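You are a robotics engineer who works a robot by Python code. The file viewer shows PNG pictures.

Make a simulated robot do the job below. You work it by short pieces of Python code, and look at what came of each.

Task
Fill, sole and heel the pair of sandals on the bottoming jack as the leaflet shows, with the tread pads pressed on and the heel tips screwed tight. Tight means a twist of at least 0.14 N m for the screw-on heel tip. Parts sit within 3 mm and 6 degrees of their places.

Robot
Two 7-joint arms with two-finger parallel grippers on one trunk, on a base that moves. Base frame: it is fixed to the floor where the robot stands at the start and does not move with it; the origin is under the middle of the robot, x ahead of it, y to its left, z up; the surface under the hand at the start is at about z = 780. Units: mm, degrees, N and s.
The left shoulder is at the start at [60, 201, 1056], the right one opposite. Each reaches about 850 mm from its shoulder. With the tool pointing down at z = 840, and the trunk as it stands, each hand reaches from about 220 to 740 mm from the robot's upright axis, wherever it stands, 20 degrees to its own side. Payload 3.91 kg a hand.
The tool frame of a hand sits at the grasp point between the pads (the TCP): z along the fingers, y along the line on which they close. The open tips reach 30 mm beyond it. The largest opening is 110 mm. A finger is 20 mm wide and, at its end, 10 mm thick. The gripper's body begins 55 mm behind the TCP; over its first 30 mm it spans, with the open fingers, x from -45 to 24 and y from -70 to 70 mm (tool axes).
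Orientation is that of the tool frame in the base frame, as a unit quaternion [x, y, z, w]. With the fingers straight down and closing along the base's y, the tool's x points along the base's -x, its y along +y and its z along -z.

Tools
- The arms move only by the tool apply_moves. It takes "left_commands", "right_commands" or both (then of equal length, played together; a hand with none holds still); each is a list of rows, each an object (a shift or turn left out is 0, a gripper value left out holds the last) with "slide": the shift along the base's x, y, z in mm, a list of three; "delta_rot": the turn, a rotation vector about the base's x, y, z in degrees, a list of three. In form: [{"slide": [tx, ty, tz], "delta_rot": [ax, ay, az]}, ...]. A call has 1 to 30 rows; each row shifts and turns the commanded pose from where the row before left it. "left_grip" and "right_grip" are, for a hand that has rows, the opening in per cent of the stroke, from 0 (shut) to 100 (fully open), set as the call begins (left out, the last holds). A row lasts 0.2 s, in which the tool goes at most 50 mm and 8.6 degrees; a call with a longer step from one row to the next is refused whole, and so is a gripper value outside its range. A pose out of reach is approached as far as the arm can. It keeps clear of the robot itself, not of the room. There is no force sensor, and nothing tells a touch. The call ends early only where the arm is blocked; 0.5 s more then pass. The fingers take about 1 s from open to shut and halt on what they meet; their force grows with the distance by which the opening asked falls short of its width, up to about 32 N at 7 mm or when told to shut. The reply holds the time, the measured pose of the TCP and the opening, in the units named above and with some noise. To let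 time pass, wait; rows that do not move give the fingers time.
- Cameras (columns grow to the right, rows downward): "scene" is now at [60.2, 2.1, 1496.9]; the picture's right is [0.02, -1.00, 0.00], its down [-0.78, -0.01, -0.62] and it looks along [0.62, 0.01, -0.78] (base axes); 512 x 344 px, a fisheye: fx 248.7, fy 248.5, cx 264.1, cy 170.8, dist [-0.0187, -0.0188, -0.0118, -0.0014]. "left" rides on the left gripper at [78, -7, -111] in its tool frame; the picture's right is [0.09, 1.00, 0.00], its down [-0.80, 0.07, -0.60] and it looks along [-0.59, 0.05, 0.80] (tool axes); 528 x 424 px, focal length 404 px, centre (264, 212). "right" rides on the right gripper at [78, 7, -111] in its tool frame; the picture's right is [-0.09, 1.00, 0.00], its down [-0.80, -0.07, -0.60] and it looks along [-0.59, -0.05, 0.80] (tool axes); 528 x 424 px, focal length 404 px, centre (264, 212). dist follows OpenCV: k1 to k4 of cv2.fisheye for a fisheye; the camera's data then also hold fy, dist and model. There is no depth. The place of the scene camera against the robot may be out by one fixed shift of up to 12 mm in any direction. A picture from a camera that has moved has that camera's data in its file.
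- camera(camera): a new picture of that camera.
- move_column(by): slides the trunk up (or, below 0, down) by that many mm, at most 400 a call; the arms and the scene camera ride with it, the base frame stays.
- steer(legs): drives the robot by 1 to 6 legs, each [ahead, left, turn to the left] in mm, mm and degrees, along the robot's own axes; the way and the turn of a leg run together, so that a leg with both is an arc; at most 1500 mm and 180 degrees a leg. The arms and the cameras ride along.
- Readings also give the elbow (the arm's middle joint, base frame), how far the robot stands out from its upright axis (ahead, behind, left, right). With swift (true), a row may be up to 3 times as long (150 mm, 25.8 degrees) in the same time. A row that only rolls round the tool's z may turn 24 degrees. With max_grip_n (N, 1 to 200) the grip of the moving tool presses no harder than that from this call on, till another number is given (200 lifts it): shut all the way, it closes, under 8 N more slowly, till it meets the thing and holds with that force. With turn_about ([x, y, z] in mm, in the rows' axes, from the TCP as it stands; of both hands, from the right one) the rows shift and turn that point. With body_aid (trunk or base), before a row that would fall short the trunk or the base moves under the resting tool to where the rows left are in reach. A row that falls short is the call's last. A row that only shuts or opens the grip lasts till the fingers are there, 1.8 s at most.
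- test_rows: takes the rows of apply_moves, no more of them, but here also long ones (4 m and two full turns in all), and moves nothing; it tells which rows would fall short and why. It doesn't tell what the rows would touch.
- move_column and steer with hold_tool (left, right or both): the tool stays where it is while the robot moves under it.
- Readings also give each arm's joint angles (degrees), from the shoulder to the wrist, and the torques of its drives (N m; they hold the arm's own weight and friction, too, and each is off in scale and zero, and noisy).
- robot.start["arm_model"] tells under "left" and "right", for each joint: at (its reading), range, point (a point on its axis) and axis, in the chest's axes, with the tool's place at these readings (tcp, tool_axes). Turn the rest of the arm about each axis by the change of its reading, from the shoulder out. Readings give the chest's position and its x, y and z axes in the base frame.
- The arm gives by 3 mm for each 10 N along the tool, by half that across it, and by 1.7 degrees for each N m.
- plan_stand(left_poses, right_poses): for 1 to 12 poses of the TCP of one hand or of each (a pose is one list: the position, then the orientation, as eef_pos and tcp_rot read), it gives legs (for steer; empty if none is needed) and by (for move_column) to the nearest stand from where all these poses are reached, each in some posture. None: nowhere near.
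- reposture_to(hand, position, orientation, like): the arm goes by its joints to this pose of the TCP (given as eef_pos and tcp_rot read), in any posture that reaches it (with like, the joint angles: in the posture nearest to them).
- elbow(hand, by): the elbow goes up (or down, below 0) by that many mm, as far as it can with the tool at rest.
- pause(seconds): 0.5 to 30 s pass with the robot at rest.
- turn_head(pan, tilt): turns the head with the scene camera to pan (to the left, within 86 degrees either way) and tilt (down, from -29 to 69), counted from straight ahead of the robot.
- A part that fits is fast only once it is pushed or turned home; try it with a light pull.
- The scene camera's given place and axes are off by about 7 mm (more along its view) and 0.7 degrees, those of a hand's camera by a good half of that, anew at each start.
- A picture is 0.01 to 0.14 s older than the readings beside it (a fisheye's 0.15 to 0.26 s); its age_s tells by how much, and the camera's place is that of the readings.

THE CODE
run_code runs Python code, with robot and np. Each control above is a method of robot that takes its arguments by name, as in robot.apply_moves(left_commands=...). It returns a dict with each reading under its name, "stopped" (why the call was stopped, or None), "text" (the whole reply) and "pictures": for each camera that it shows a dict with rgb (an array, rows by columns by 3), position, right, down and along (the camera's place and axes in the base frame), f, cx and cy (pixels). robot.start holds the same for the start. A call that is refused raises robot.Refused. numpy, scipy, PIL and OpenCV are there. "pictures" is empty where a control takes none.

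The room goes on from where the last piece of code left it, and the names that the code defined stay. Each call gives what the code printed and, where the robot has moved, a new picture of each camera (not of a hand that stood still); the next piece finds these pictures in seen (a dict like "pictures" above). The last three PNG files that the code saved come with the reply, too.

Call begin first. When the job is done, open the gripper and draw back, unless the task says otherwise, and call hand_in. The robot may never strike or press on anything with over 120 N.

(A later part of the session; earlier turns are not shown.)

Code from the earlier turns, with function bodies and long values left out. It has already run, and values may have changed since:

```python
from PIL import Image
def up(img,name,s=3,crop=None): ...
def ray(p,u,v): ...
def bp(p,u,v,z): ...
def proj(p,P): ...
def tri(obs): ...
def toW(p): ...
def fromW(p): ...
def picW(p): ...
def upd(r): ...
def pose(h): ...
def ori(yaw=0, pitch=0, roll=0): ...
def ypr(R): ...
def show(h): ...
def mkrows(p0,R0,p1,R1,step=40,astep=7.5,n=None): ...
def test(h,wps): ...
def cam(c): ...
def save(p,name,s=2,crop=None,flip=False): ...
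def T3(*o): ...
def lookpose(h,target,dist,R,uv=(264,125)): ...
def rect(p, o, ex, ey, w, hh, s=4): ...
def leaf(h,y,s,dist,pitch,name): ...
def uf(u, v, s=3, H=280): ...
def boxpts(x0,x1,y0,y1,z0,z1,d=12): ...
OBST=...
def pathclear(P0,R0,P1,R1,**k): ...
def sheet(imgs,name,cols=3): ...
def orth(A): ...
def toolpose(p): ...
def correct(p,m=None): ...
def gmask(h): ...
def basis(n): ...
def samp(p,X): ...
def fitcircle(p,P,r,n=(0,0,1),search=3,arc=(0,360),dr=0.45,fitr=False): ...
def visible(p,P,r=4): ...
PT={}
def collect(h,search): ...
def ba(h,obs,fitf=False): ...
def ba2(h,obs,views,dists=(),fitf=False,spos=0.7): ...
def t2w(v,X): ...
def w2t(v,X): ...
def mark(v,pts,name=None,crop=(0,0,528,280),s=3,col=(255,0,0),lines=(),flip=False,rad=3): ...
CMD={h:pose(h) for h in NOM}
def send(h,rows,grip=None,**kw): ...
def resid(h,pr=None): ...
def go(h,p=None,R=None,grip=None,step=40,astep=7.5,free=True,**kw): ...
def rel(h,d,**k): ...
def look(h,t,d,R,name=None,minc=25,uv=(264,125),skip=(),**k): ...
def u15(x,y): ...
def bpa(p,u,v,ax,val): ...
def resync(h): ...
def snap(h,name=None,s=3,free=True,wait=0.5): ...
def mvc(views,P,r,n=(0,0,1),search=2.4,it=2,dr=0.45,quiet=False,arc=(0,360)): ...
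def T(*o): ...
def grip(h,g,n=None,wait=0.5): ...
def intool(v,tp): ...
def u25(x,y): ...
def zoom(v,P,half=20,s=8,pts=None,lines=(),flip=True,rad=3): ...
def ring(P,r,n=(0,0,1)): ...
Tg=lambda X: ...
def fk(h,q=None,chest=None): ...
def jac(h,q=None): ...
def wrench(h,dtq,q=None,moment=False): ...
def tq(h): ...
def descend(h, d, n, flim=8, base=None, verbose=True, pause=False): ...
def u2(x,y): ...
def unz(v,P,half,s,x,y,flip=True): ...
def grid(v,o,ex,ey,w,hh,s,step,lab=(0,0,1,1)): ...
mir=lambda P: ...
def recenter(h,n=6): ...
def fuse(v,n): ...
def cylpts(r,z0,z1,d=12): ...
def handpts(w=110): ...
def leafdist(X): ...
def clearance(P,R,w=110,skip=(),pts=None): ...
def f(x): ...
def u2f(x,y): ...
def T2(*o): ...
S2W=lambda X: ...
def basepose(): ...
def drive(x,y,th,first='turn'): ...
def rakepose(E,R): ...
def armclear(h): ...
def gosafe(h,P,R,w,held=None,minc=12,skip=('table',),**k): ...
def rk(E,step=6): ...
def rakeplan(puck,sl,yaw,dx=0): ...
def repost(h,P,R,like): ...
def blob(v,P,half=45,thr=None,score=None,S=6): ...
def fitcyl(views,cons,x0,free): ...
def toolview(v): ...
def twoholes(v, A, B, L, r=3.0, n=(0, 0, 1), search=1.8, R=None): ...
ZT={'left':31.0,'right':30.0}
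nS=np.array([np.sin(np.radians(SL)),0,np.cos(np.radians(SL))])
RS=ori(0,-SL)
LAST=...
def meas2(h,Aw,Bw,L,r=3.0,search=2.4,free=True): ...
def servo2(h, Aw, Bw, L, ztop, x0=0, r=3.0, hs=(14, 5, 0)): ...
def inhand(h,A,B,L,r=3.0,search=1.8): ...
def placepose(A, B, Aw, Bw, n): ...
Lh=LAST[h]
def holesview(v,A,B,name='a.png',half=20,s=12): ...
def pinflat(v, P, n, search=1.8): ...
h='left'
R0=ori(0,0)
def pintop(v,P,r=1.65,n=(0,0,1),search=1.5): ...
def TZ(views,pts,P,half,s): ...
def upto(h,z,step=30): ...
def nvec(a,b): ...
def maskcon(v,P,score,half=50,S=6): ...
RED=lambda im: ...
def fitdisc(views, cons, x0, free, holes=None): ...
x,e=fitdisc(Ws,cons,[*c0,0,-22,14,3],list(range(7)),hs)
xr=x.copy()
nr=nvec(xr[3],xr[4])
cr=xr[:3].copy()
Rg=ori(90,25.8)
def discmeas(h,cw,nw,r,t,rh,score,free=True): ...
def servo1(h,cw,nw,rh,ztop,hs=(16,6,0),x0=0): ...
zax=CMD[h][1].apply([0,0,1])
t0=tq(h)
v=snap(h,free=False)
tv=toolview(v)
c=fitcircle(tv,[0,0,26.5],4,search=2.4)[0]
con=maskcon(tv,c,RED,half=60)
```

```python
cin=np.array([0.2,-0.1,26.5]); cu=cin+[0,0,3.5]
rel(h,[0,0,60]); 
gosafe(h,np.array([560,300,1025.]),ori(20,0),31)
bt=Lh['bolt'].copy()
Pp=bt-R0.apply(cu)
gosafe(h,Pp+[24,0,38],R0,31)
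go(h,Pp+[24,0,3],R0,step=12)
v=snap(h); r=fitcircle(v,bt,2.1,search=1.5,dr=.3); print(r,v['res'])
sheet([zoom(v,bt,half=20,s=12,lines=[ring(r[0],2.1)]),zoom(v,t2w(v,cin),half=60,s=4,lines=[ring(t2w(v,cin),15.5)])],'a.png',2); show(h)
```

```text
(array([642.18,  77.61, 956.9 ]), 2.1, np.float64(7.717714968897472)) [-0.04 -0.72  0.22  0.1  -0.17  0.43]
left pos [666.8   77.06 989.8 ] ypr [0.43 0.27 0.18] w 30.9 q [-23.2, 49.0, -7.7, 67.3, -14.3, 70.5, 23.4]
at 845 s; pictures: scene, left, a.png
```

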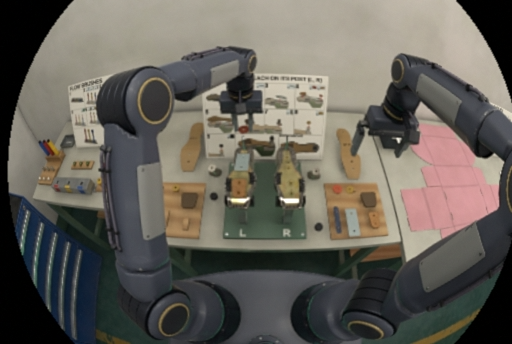

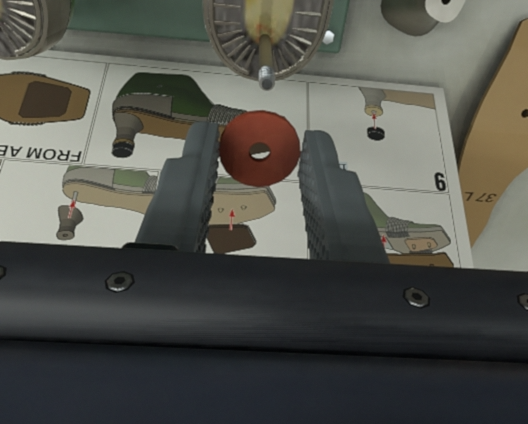

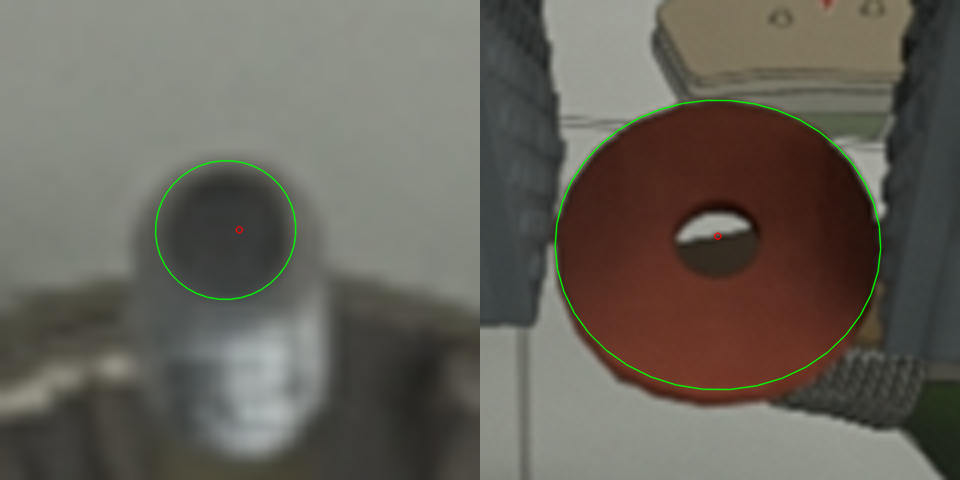

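```python
btl=np.array([642.2,77.6,956.9])+0.0
off=v['tool'][0]-CMD[h][0]
Pp=btl-off-R0.apply(cu)
go(h,Pp+[0,0,3],R0,step=8); go(h,Pp+[0,0,1.2],R0)
t0=tq(h)
ok=descend(h,[0,0,-1.5],6,flim=4,base=t0); print(ok)
v=snap(h,free=False)
Image.fromarray(zoom(v,t2w(v,cin),half=60,s=6,lines=[ring(t2w(v,cin),15.5)])).save('a.png')
```

```text
[642.42  78.02 986.5 ] res [ 0.65 -0.85  2.3 ] F [-0.3  0.5  0.4]
[642.42  78.02 985.  ] res [0.76 0.28 1.1 ] F [-0.4  0.3  0.5]
[642.42  78.02 983.5 ] res [ 0.82 -1.24  1.8 ] F [-0.3  0.4  0.3]
[642.42  78.02 982.  ] res [-0.06 -0.47  0.8 ] F [-0.5  0.3  0.5]
[642.42  78.02 980.5 ] res [-0.54 -0.61  0.5 ] F [-0.5  0.5  0.2]
[642.42  78.02 979.  ] res [1.13 0.68 0.5 ] F [-0.5  0.4  0.5]
True
at 850 s; pictures: scene, left, a.png
```

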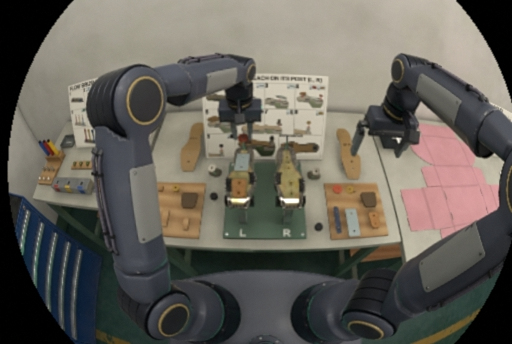

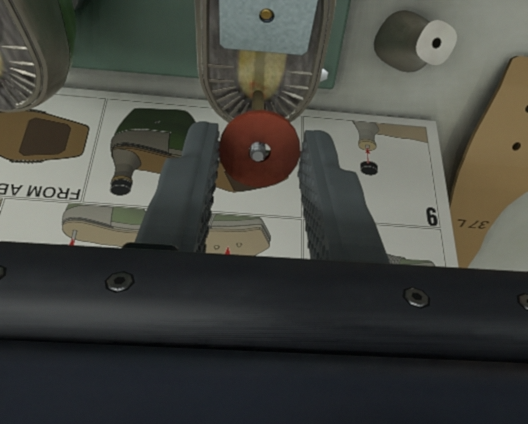

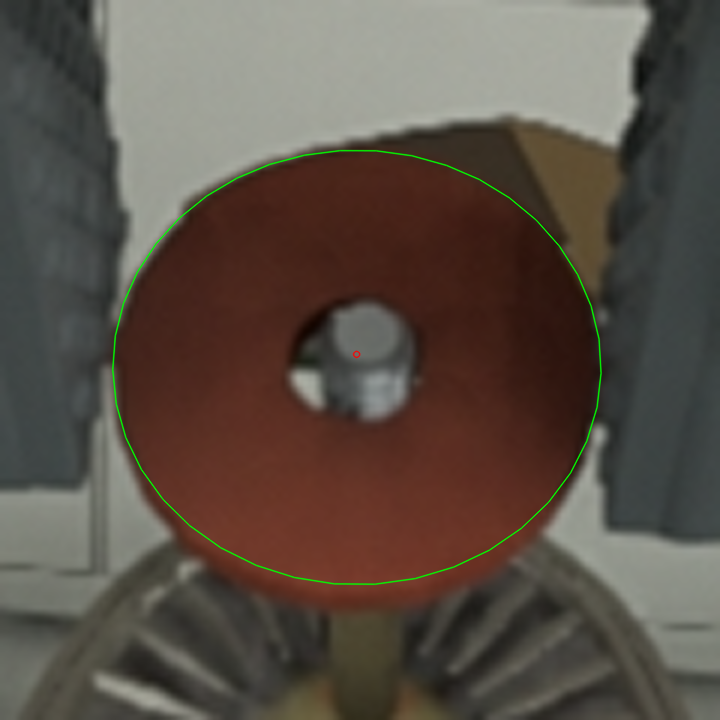

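```python
rel(h,[0,-0.6,0])
ok=descend(h,[-0.03,0,-6],6,flim=5,base=tq(h)); print(ok)
if ok:
    P,R=CMD[h]; c=P+R.apply(cin+[0,0,1.7]); Rn=ori(0,-11); go(h,c-[0,0,6]-Rn.apply(cin+[0,0,1.7]),Rn,astep=2.5,free=False)
    v=snap(h,free=False); print(t2w(v,cu))
    Image.fromarray(zoom(v,t2w(v,cin),half=70,s=6,lines=[ring(t2w(v,cin),15.5,Rn.apply([0,0,1]))])).save('a.png')
```

```text
[642.39  77.42 973.  ] res [ 1.09 -1.69  0.9 ] F [ 0.1 -0.4  0.1]
[642.36  77.42 967.  ] res [-0.37 -1.66  0.4 ] F [ 0.1 -0.5 -0.5]
[642.33  77.42 961.  ] res [ 0.8  -0.92  0.9 ] F [ 0.1 -0.4 -0.2]
[642.3   77.42 955.  ] res [ 0.03 -1.9   1.4 ] F [ 0.2 -0.4 -0.3]
[642.27  77.42 949.  ] res [-0.31 -0.36 -0.8 ] F [ 0.3 -0.1 -0.4]
[642.24  77.42 943.  ] res [ 0.36 -0.93  0.3 ] F [ 0.2 -0.2 -0.4]
True
[641.81  76.79 907.43]
at 856 s; pictures: scene, left, a.png
```

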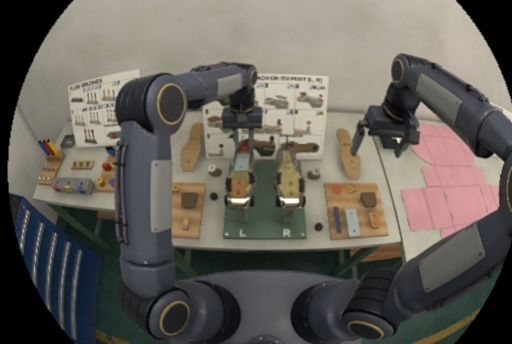

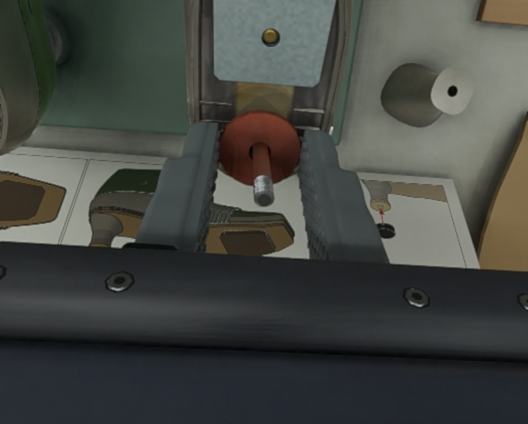

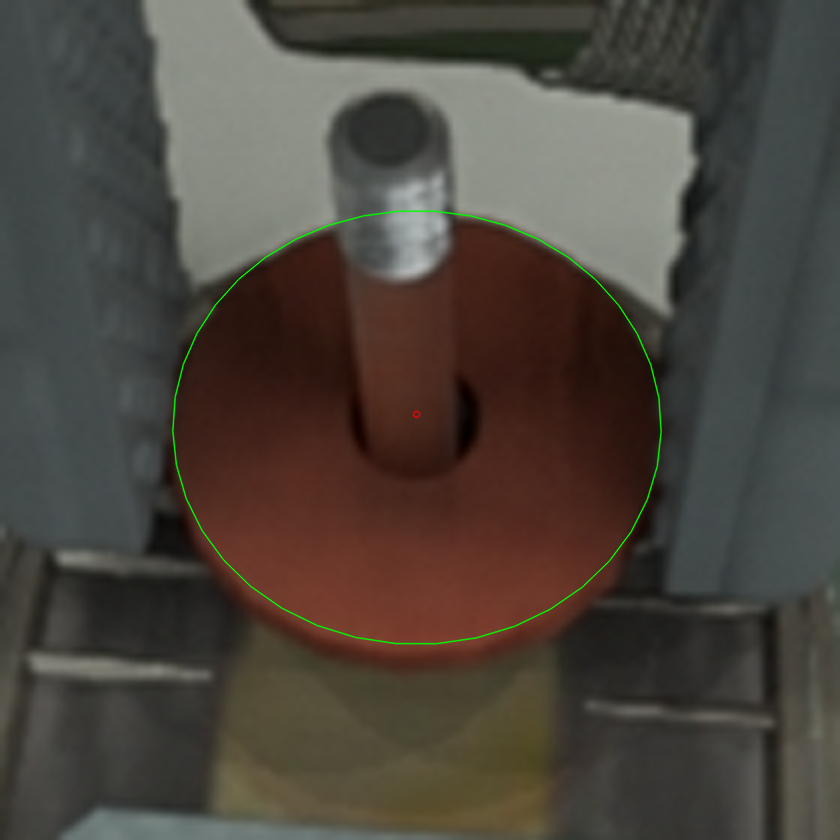

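```python
rel(h,[-0.3,0,-4],free=False,step=3)
ok=descend(h,[0,0,-1.],9,flim=3,base=tq(h)); print(ok)
rel(h,[0,0,0.8],free=False)
print(grip(h,38,n=200))
rel(h,[0,0,30],step=8)
v=snap(h)
rel(h,[0,0,60],step=20)
v2=snap(h)
sheet([zoom(q,Lh['boltbase'],half=70,s=4) for q in(v,v2)],'a.png',2)
cons=[maskcon(q,Lh['boltbase']+[-8,8,6],RED) for q in(v,v2)]
print(fitdisc([v,v2],cons,[641.6,77,900,15,0,15.7,3.5],[0,1,2,3,4]))
```

```text
[647.32  77.42 931.44] res [ 0.29 -0.71  1.16] F [0.1 0.2 0.2]
[647.32  77.42 930.44] res [ 0.64 -0.63 -0.24] F [ 0.1 -0.   0.4]
[647.32  77.42 929.44] res [ 1.44 -0.51  0.56] F [0.1 0.2 0.2]
[647.32  77.42 928.44] res [1.21 0.01 0.56] F [0.2 0.1 0.8]
[647.32  77.42 927.44] res [ 0.33 -0.62  0.56] F [-0.   0.9  2.4]
[647.32  77.42 926.44] res [ 0.16 -0.77  1.06] F [2.3 1.  4.9]
False
42.2
(array([642.53,  76.04, 904.26,  18.87,   1.09,  15.7 ,   3.5 ]), np.float64(1.2058141993134937))
at 865 s; pictures: scene, left, a.png
```

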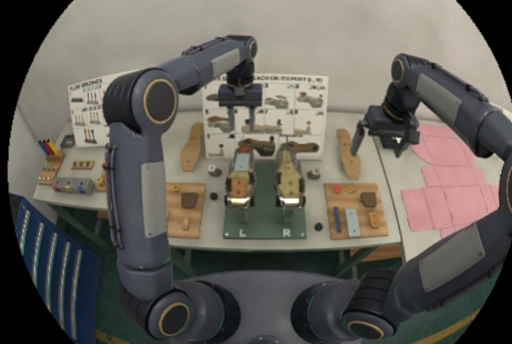

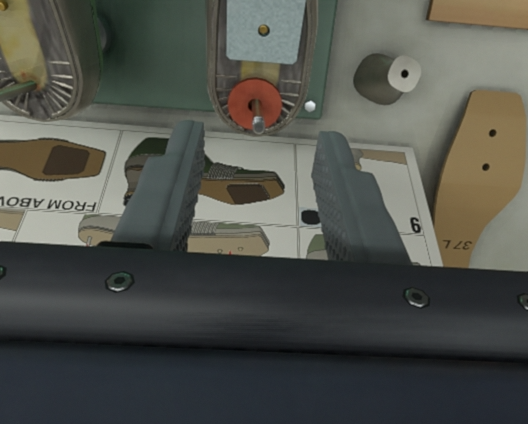

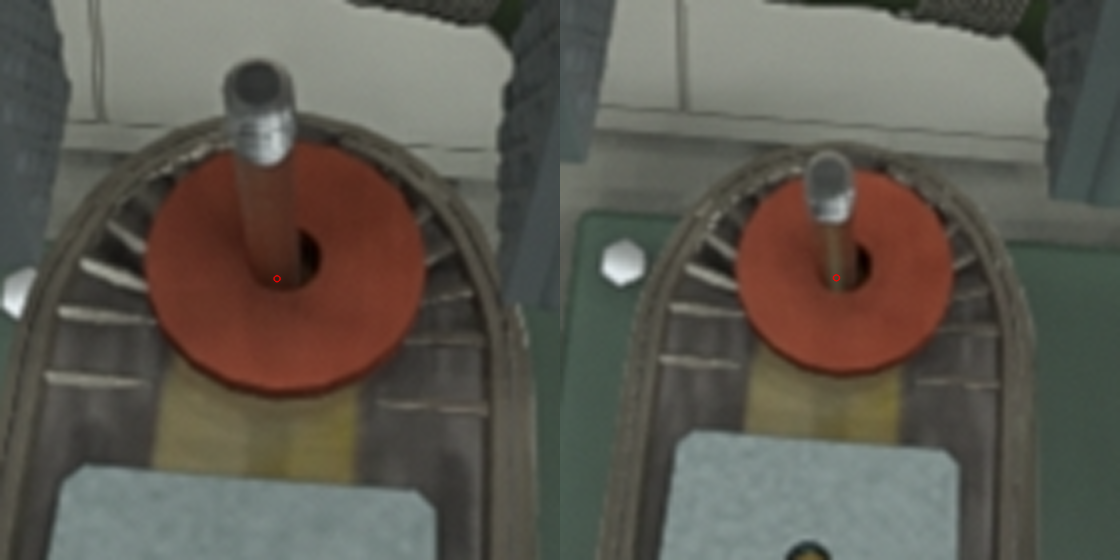

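```python
n15=nvec(15,0)
print(fitcircle(v,[642,76,900],15.4,n15,search=2,fitr=True,arc=(0,360)))
go(h,np.array([600,150,1060.]),R0); go(h,np.array([500,260,1080.]),R0)
h='right'
repost(h,np.array([500,-250,1080.]),R0,[0,25,0,90,-15,65,-10])
Lr=LAST['right']
gosafe(h,np.array([469,-53,1030.]),R0,110,grip=60)
go(h,np.array([469,-53,1012.]),R0); va=snap(h)
go(h,np.array([469,-33,1010.]),R0); vb=snap(h)
go(h,np.array([469,-73,1010.]),R0); vc=snap(h)
fp=[Lr['f1'],Lr['f2'],Lr['f1']-[0,0,12],Lr['f2']-[0,0,12]]
sheet([zoom(v,P,half=24,s=8,pts=fp) for P in fp[:2] for v in(va,vb,vc)],'b.png',3)
for k in('f1','f2'):
    for v in(va,vb,vc): print(k,pintop(v,Lr[k],1.5))
```

```text
(array([643.2 ,  76.24, 899.68]), np.float64(15.850937470089473), np.float64(6.879388034874523))
right pos [ 499.38 -250.82 1079.3 ] ypr [ 0.09 -0.11  0.02] w 110.0 q [-17.4, 7.9, -14.8, 101.2, -18.9, 73.2, 8.8]
f1 (array([454.36, -55.44, 961.5 ]), np.float64(7.553449702375657))
f1 (array([455.05, -54.43, 961.5 ]), np.float64(6.030293520450513))
f1 (array([455.52, -54.3 , 961.5 ]), np.float64(5.233550935530465))
f2 (array([484.64, -54.36, 961.5 ]), np.float64(6.452796397285207))
f2 (array([484.44, -54.73, 961.5 ]), np.float64(7.5503227511363376))
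f2 (array([484.92, -54.52, 961.5 ]), np.float64(9.013503392842296))
at 877 s; pictures: scene, right, left, b.png
```

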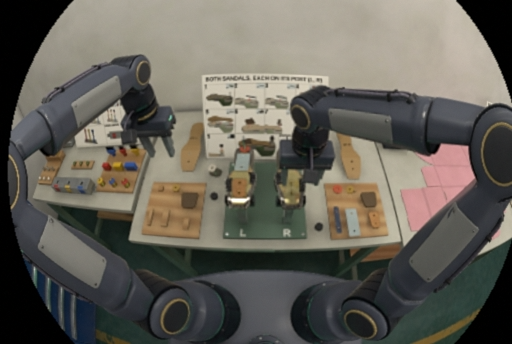

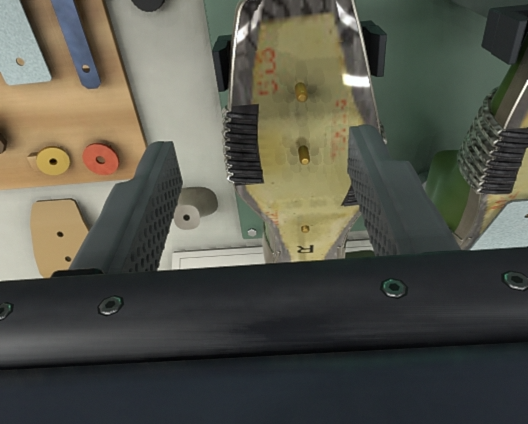

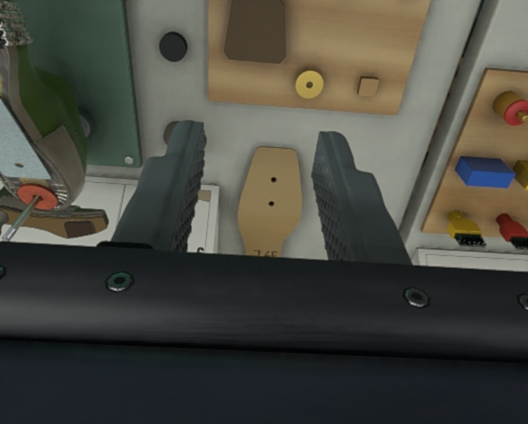

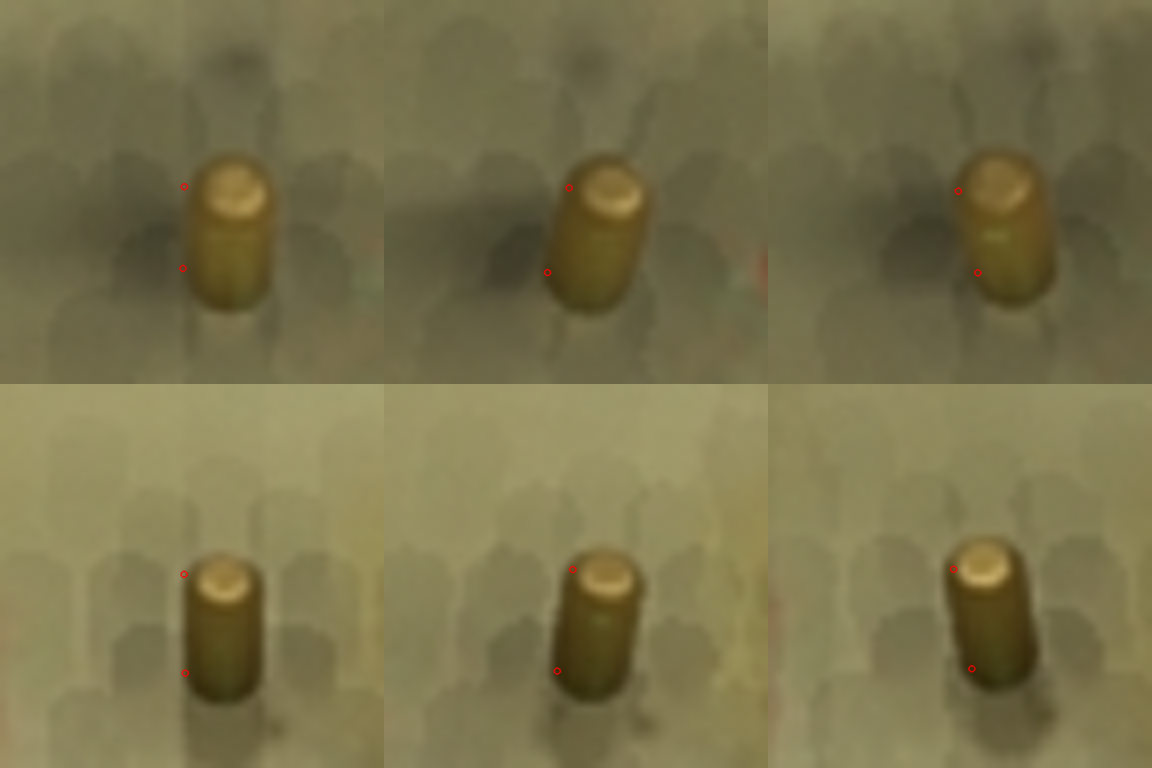

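```python
for k in('f1','f2'):
    Lr[k][1]=-55.3
    q=np.array([pintop(v,Lr[k],1.5,search=1.)[0] for v in(va,vb,vc)]); print(q); Lr[k]=q.mean(0)
for k in('s1','s2'): Lr[k]=Lh[k]+[0.2,-131.5,0]
Lr['bolt']=Lh['bolt']+[0,-131.5,0]
upto(h,1030)
ms=(Lr['s1']+Lr['s2'])/2
P=ms+nS*75; print(gosafe(h,P,RS,66,minc=8)); sa=snap(h)
go(h,P+[0,22,0],RS); sb=snap(h)
go(h,P+[0,-22,0],RS); sc=snap(h)
sheet([zoom(v,Lr[k],half=16,s=12,pts=[Lr[k],Lr[k]-nS*3.6]) for k in('s1','s2') for v in(sa,sb,sc)],'b.png',3)
for k in('s1','s2'):
    for v in(sa,sb,sc): print(k,pinflat(v,Lr[k],nS))
```

```text
[[454.36 -55.44 961.5 ]
 [454.44 -55.   961.5 ]
 [454.95 -54.9  961.5 ]]
[[484.33 -55.08 961.5 ]
 [484.44 -54.72 961.5 ]
 [484.91 -54.52 961.5 ]]
Traceback (most recent call last):
  File "code121", line 8, in <module>
    P=ms+nS*75; print(gosafe(h,P,RS,66,minc=8)); sa=snap(h)
                      ~~~~~~^^^^^^^^^^^^^^^^^^
  File "code77", line 8, in gosafe
    if min(c,c2_)[0]<minc: raise RuntimeError('clearance %s %s'%(c,c2_))
                           ^^^^^^^^^^^^^^^^^^^^^^^^^^^^^^^^^^^^^^^^^^^^^
RuntimeError: clearance (0.4, 'lastR') (99, '')
at 878 s; pictures: scene, right
```

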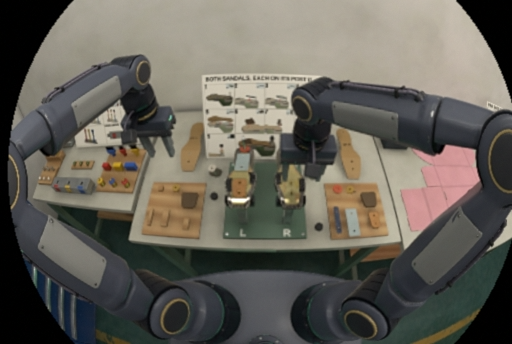

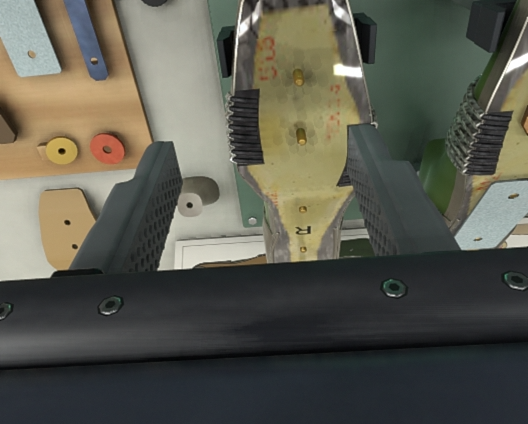

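```python
for s_,y0,y1 in(('L',36,118),('R',-96,-14)):
    OBST['last'+s_]=(410,525,y0,y1,800,962)
    OBST['wa'+s_]=(525,560,y0+8,y1-8,800,953)
    OBST['wb'+s_]=(560,605,y0+8,y1-8,800,939)
    OBST['wc'+s_]=(605,670,y0+8,y1-8,800,920)
OBST['boltR']=(636,649,-61,-48,880,959); OBST['boltL']=(636,649,71,84,880,959)
P=ms+nS*75; print(gosafe(h,P,RS,66,minc=8)); sa=snap(h)
go(h,P+[0,22,0],RS); sb=snap(h)
go(h,P+[0,-22,0],RS); sc=snap(h)
sheet([zoom(v,Lr[k],half=16,s=12,pts=[Lr[k],Lr[k]-nS*3.6]) for k in('s1','s2') for v in(sa,sb,sc)],'b.png',3)
for k in('s1','s2'):
    for v in(sa,sb,sc): print(k,pinflat(v,Lr[k],nS))
```

```text
((20.6, 'waR'), (99, ''))
s1 (array([546.48, -54.94, 936.18]), np.float64(8.255930197396884))
s1 (array([545.91, -54.8 , 936.41]), np.float64(7.734781261262296))
s1 (array([546.03, -54.67, 936.37]), np.float64(8.427751825199648))
s2 (array([601.34, -54.79, 913.14]), np.float64(7.75996803769649))
s2 (array([601.03, -54.03, 913.27]), np.float64(7.685023491545813))
s2 (array([601.35, -53.98, 913.13]), np.float64(8.04984355862651))
at 882 s; pictures: scene, right, b.png
```

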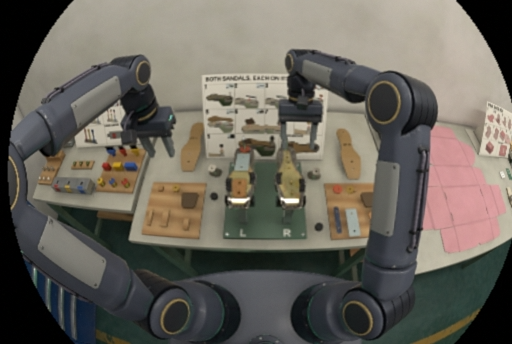

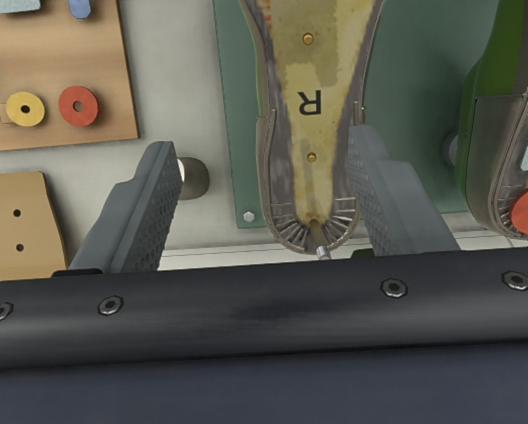

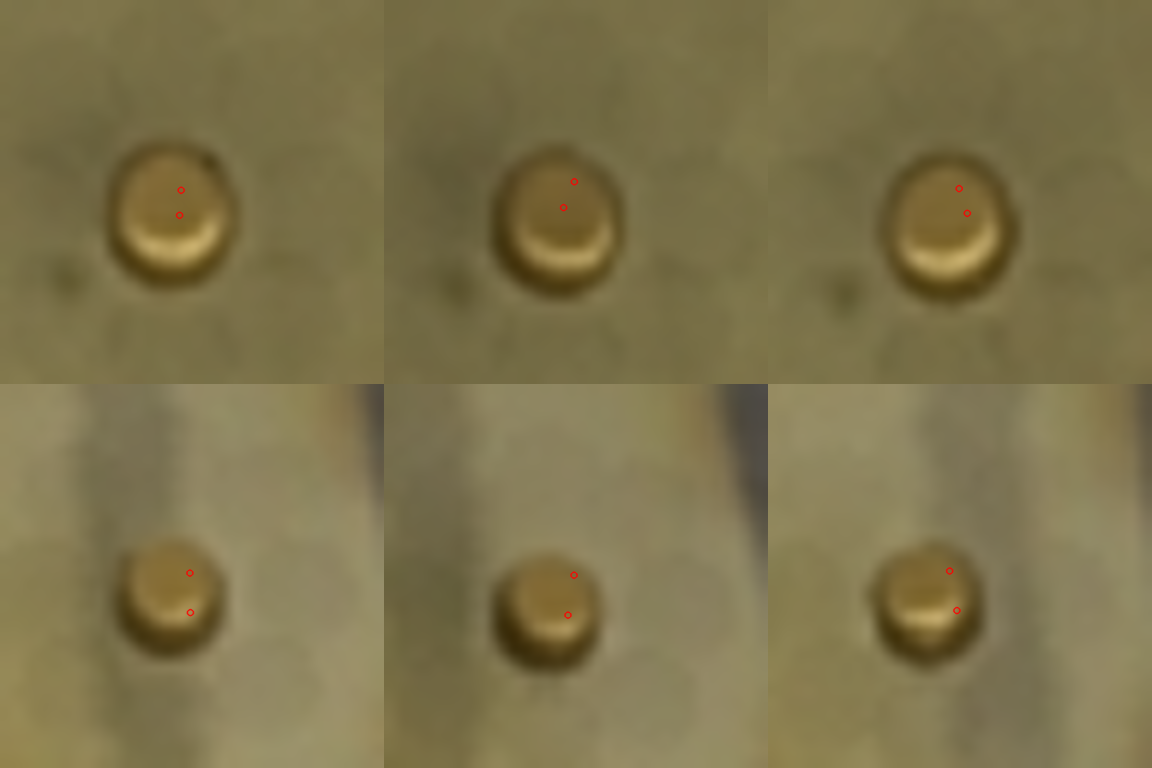

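```python
Lr['s1']=np.array([546.15,-54.8,936.3]); Lr['s2']=np.array([601.25,-54.4,913.2])
rel(h,nS*40)
gosafe(h,np.array([520,-200,1030.]),R0,66)
cA,cB=PT['right','cov1'],PT['right','cov2']; m=(cA+cB)/2
gosafe(h,np.array([m[0],m[1],900.]),R0,66,grip=20)
go(h,np.array([m[0],m[1],858.]),R0)
v,A,B=servo2(h,cA,cB,60,33.5,hs=(10,0))
t0=tq(h)
for i in range(9):
    rel(h,[0,0,-0.7],free=False); v=snap(h,free=False); A,B,s=twoholes(toolview(v),A,B,60); F=wrench(h,tq(h)-t0)
    print(CMD[h][0],((A+B)/2),F.round(1),s)
    if F[2]>6: break
mark(v,[t2w(v,A),t2w(v,B)],'a.png',flip=True,s=2)
rel(h,[0,0,12],step=6)
```

```text
mid [ 1.19  0.9  60.54] ang -0.86 (np.float64(15.2), np.float64(10.8))
mid [-0.08 -0.93 43.49] ang -0.39 (np.float64(14.2), np.float64(10.4))
final mid [-0.4   0.06 33.4 ] ang 0.12 (np.float64(14.0), np.float64(10.6))
[ 438.52 -264.2   830.27] [-0.14  0.12 32.48] [-0.1  0.   0.9] (np.float64(14.2), np.float64(10.6))
[ 438.52 -264.2   829.57] [-0.29  0.12 31.72] [-0.2  0.2  0.8] (np.float64(14.4), np.float64(10.7))
[ 438.52 -264.2   828.87] [-0.06  0.19 30.85] [-0.   0.   0.8] (np.float64(14.8), np.float64(11.0))
[ 438.52 -264.2   828.17] [-0.27  0.23 30.31] [-0.1 -0.   1. ] (np.float64(14.1), np.float64(10.5))
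[ 438.52 -264.2   827.47] [ 0.18  0.26 29.98] [ 0.  -0.   1.9] (np.float64(14.4), np.float64(10.7))
[ 438.52 -264.2   826.77] [ 0.16  0.26 29.97] [ 0.2 -0.2  5. ] (np.float64(14.1), np.float64(10.4))
[ 438.52 -264.2   826.07] [ 0.16  0.26 29.98] [ 0.2 -0.4  5.5] (np.float64(15.1), np.float64(11.2))
[ 438.52 -264.2   825.37] [ 0.17  0.26 29.94] [-0.2 -0.4  8. ] (np.float64(14.6), np.float64(10.9))
at 897 s; pictures: scene, right, a.png
```

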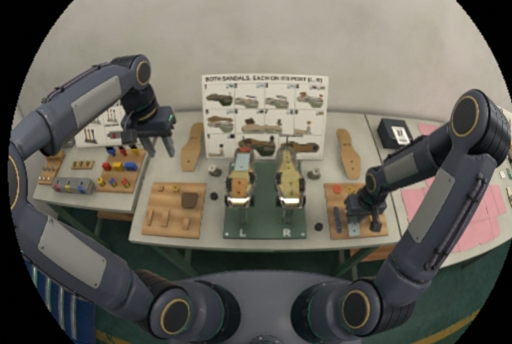

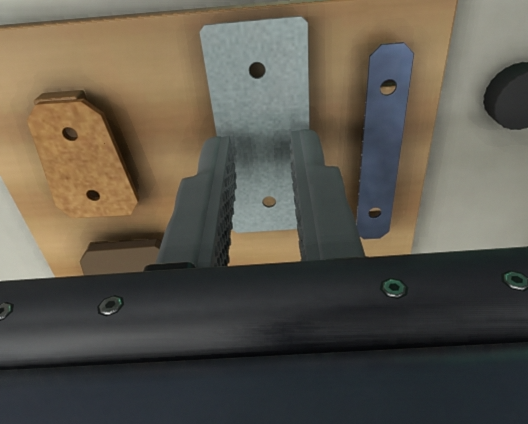

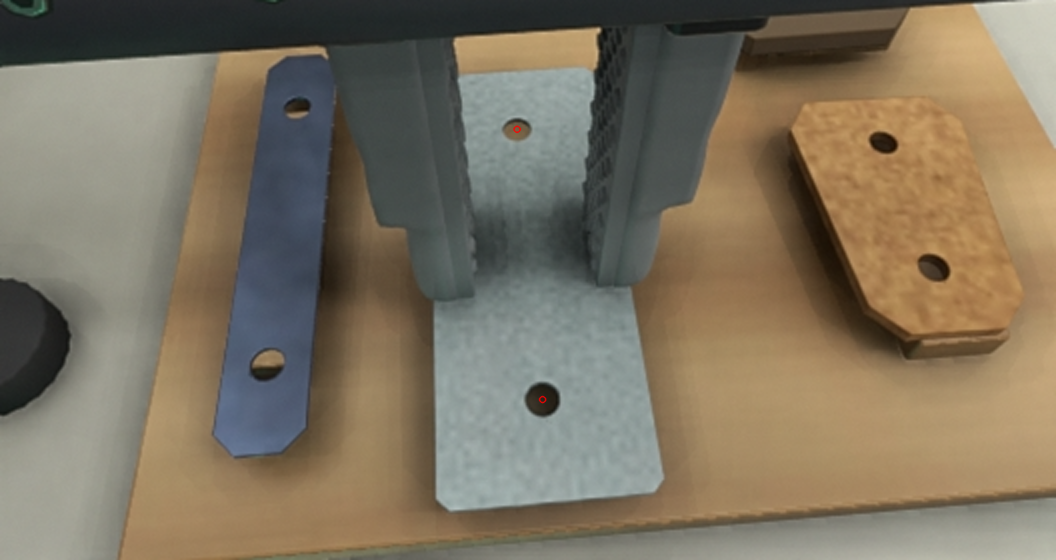

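```python
ZT['right']=30.0
sA,sB=PT['right','sh1'],PT['right','sh2']; m=(sA+sB)/2
rel(h,[0,0,15]); go(h,np.array([m[0]-1,m[1],856.]),R0,grip=26)
v,A,B=servo2(h,sA,sB,60,ZT[h]-2.9,hs=(14,6),r=3.1)
mark(v,[t2w(v,A),t2w(v,B)],'a.png',flip=True,s=3,crop=(130,0,400,260))
```

```text
mid [ 0.59 -0.54 58.5 ] ang -0.25 (np.float64(8.3), np.float64(8.4))
mid [-0.27  0.28 41.72] ang -0.2 (np.float64(8.4), np.float64(9.2))
final mid [ 0.15  0.16 33.05] ang -0.24 (np.float64(7.8), np.float64(8.5))
at 902 s; pictures: scene, right, a.png
```

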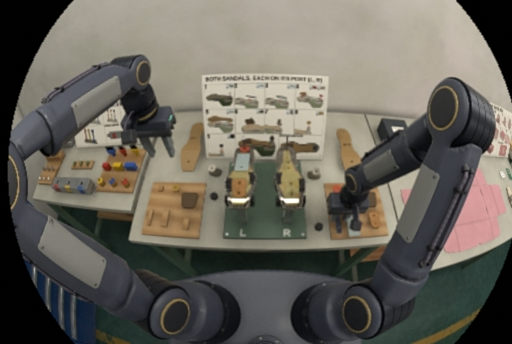

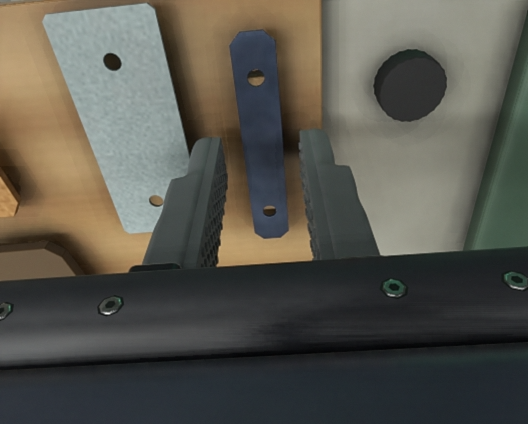

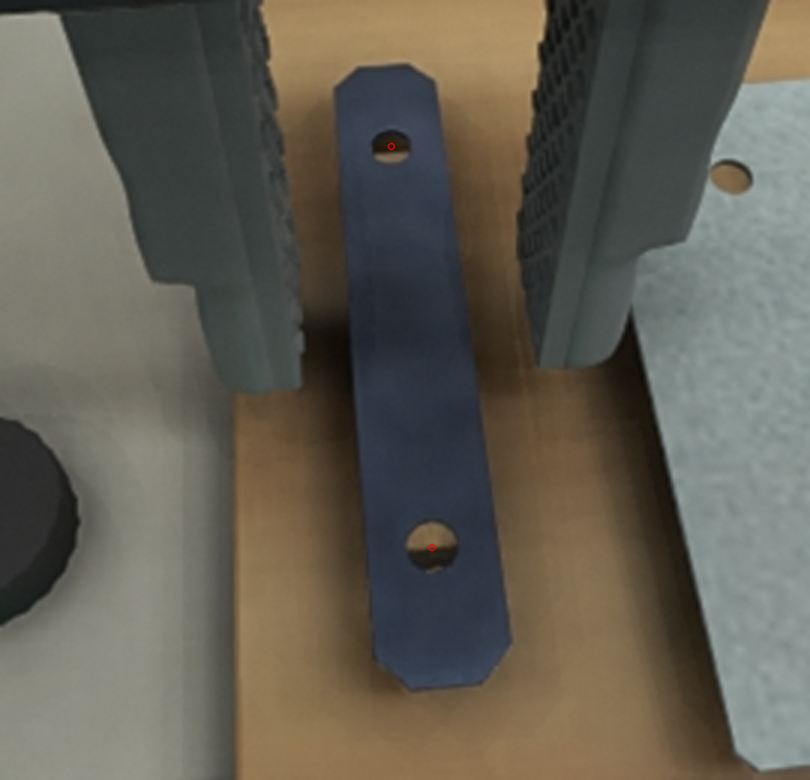

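```python
v,A,B=servo2(h,t2w(v,A),t2w(v,B),60,ZT[h]-2.9,hs=(0,),r=3.1)
print(grip(h,0,n=7,wait=1)); print(grip(h,0,n=11,wait=.5))
v,A,B=inhand(h,A,B,60,r=3.1)
rel(h,[0,0,15],step=8)
v,A,B=inhand(h,A,B,60,r=3.1)
mark(v,[t2w(v,A),t2w(v,B)],'a.png',flip=True,s=3,crop=(130,0,400,260))
```

```text
mid [ 0.23  0.13 32.99] ang -0.27 (np.float64(8.1), np.float64(8.5))
final mid [-0.29  0.04 26.82] ang -0.19 (np.float64(8.1), np.float64(8.7))
15.4
15.3
in hand mid [-0.11 -0.27 26.92] ang -0.08 (np.float64(7.9), np.float64(8.2)) w 15.3
in hand mid [-0.74 -0.31 28.54] ang -0.1 (np.float64(6.7), np.float64(8.5)) w 15.3
at 910 s; pictures: scene, right, a.png
```

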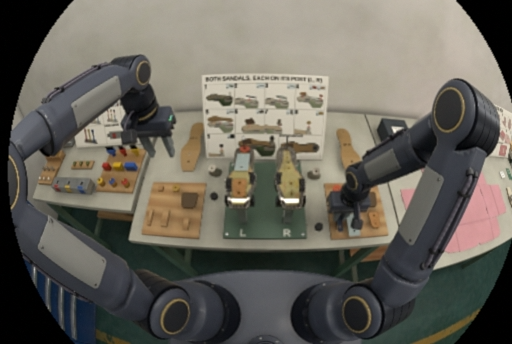

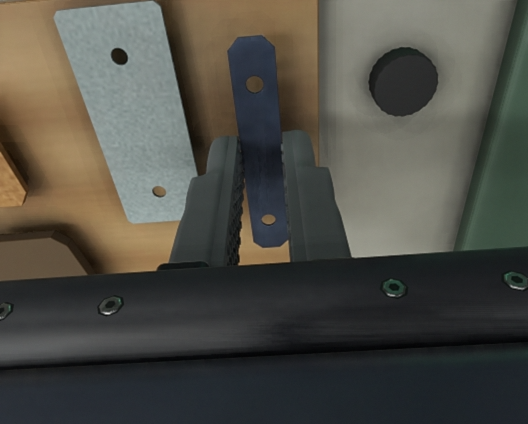

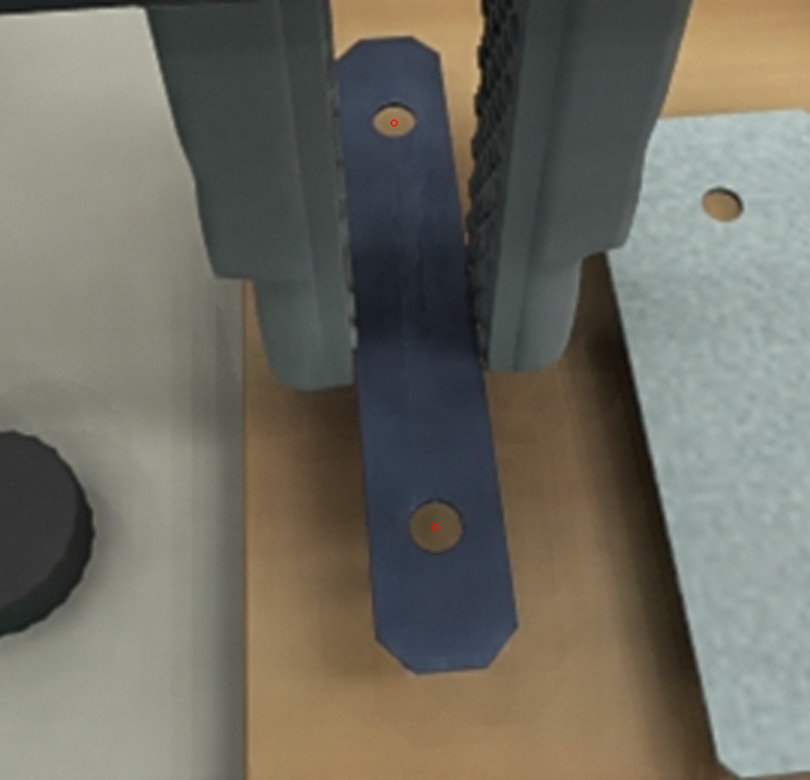

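```python
dB=(A-B)/2; mu=np.array([-0.4,-0.3,28.5]); Au,Bu=mu+dB,mu-dB; At,Bt=Au-[0,0,1.5],Bu-[0,0,1.5]
Pp,Rp=placepose(Au,Bu,Lr['s1'],Lr['s2'],nS); print(Pp,ypr(Rp))
upto(h,1030)
gosafe(h,np.array([560,-120,1030.]),Rp,16)
gosafe(h,Pp+nS*45+[0,-14,0],Rp,16)
go(h,Pp+nS*6+[0,-14,0],Rp,step=10)
v=snap(h); pins=[pinflat(v,Lr[k],nS) for k in('s1','s2')]; print(pins,v['res'])
print(twoholes(toolview(v),At,Bt,60,3.1,search=1.2))
mark(v,[Lr['s1'],Lr['s2'],t2w(v,At),t2w(v,Bt)],'a.png',flip=True,s=3,crop=(130,0,400,260))
```

```text
[584.14 -54.3  951.27] [  0.31 -22.3    0.12]
[(array([546.46, -54.65, 936.17]), np.float64(7.844332744525064)), (array([599.52, -56.01, 913.91]), np.float64(2.7651350694199692))] [ 2.34  0.05  0.   -0.01  0.   -0.24]
(array([29.91, -0.43, 26.69]), array([-30.09,  -0.27,  26.69]), (np.float64(5.8), np.float64(6.8)))
at 915 s; pictures: scene, right, a.png
```

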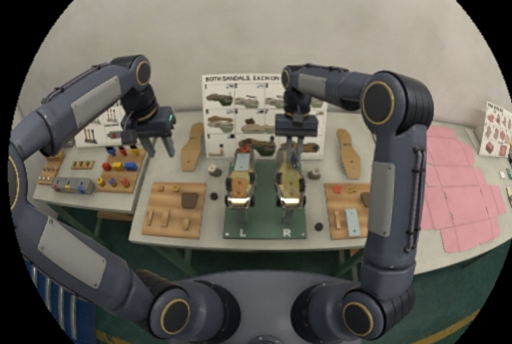

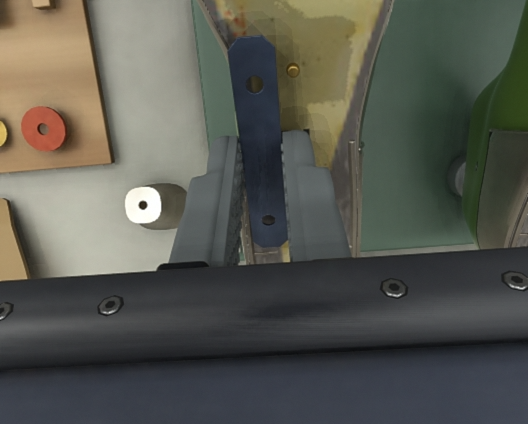

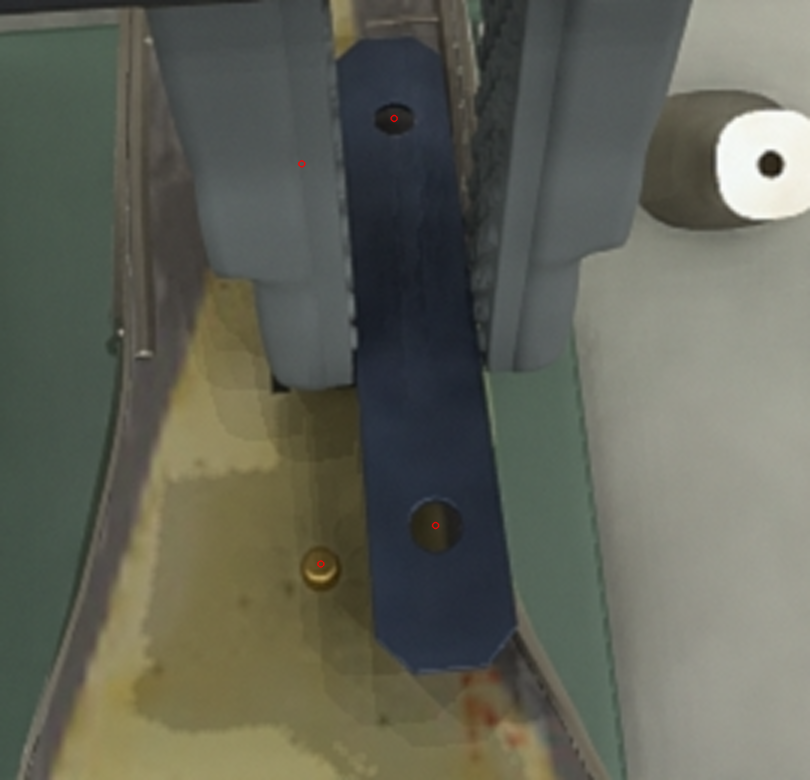

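```python
At,Bt=np.array([29.85,-0.4,26.8]),np.array([-30.15,-0.3,26.8]); Au,Bu=At+[0,0,1.5],Bt+[0,0,1.5]
def toward(h,v,Pw,Xt,gap):
    # commanded position that puts tool point Xt at gap above Pw (as seen in v), same orientation
    P,R=v['cmd']; return P+R.apply(w2t(v,Pw)-Xt-[0,0,gap])
P1=toward(h,v,pins[0][0],Au,0); print(P1,Pp)
go(h,P1+nS*6,step=8); go(h,P1+nS*1.5,step=3)
v=snap(h); t0=tq(h); print(v['res'])
sheet([zoom(v,t2w(v,X),half=16,s=14,pts=[t2w(v,X+[0,0,3])],lines=[ring(t2w(v,X),3.1,nS)]) for X in(At,Bt)],'a.png',2)
```

```text
[583.71 -54.29 951.03] [584.14 -54.3  951.27]
[ 1.22  1.09  0.28  0.07 -0.09 -0.21]
at 917 s; pictures: scene, right, a.png
```

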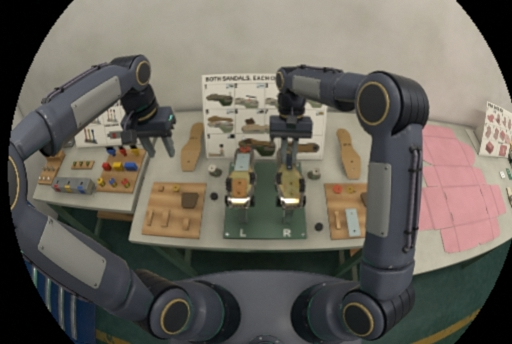

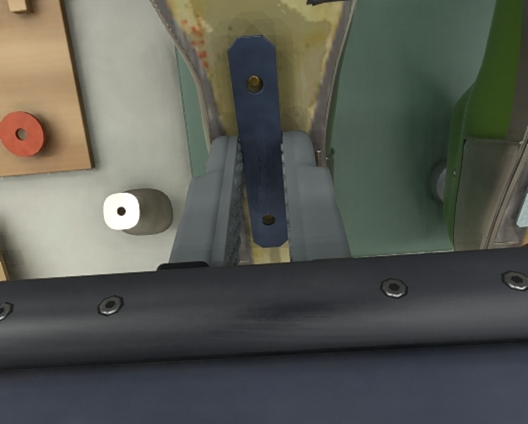

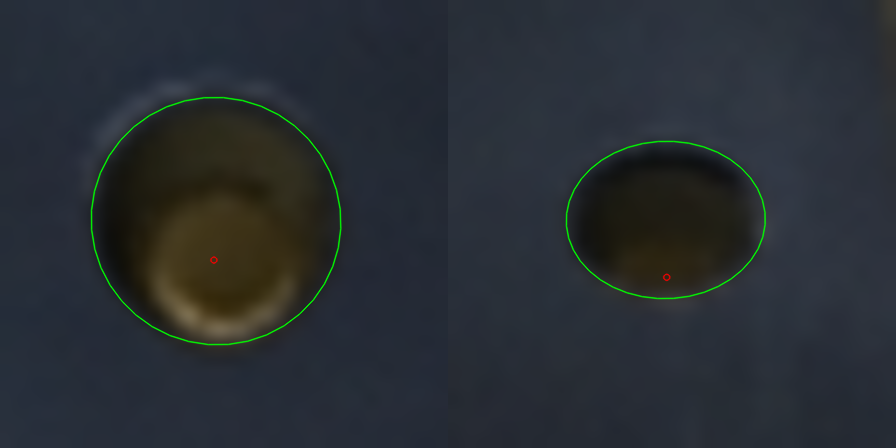

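```python
ok=descend(h,-nS*1.0,7,flim=3,base=t0); print(ok)
v=snap(h,free=False); print(twoholes(toolview(v),At,Bt,60,3.1,search=1.2))
sheet([zoom(v,t2w(v,X),half=16,s=14,pts=[t2w(v,X)],lines=[ring(t2w(v,X),3.1,nS)]) for X in(At,Bt)],'a.png',2)
```

```text
[583.9  -54.29 951.49] res [1.49 1.28 0.31] F [-0.  -0.3  0.4]
[583.52 -54.29 950.57] res [1.42 0.38 0.83] F [0.1 0.  0.8]
[583.14 -54.29 949.64] res [ 2.12  1.22 -0.14] F [ 0.3 -0.6  0.7]
[582.76 -54.29 948.72] res [0.94 2.47 2.28] F [ 2.4 -1.6  1.9]
[582.38 -54.29 947.79] res [1.23 2.5  3.21] F [ 2.2 -2.2  5.3]
False
(array([29.41, -0.31, 27.58]), array([-30.59,  -0.3 ,  27.58]), (np.float64(7.3), np.float64(7.6)))
at 920 s; pictures: scene, a.png
```

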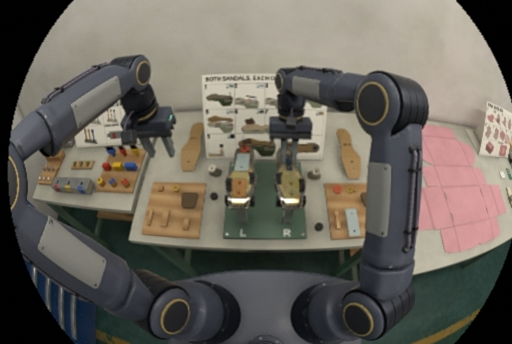

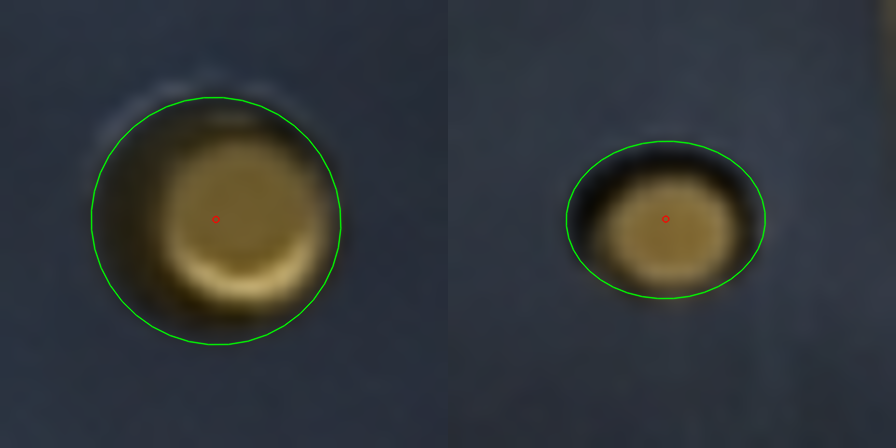

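```python
rel(h,nS*0.8+[0,-0.4,0],free=False)
print(grip(h,20,n=200))
rel(h,nS*20,step=6)
v=snap(h); a=twoholes(toolview(v),w2t(v,Lr['s1']-nS*2.1),w2t(v,Lr['s2']-nS*2.1),60,3.1,search=1.5); print([ (t2w(v,x)-Lr[k])@nS for x,k in zip(a[:2],('s1','s2'))])
mark(v,[],'a.png',flip=True,s=3,crop=(130,0,400,260))
sheet([zoom(v,Lr[k],half=16,s=14,pts=[]) for k in('s1','s2')],'b.png',2)
```

```text
22.4
[np.float64(-5.5662017635241146), np.float64(-4.988980342154417)]
at 923 s; pictures: scene, right, a.png, b.png
```

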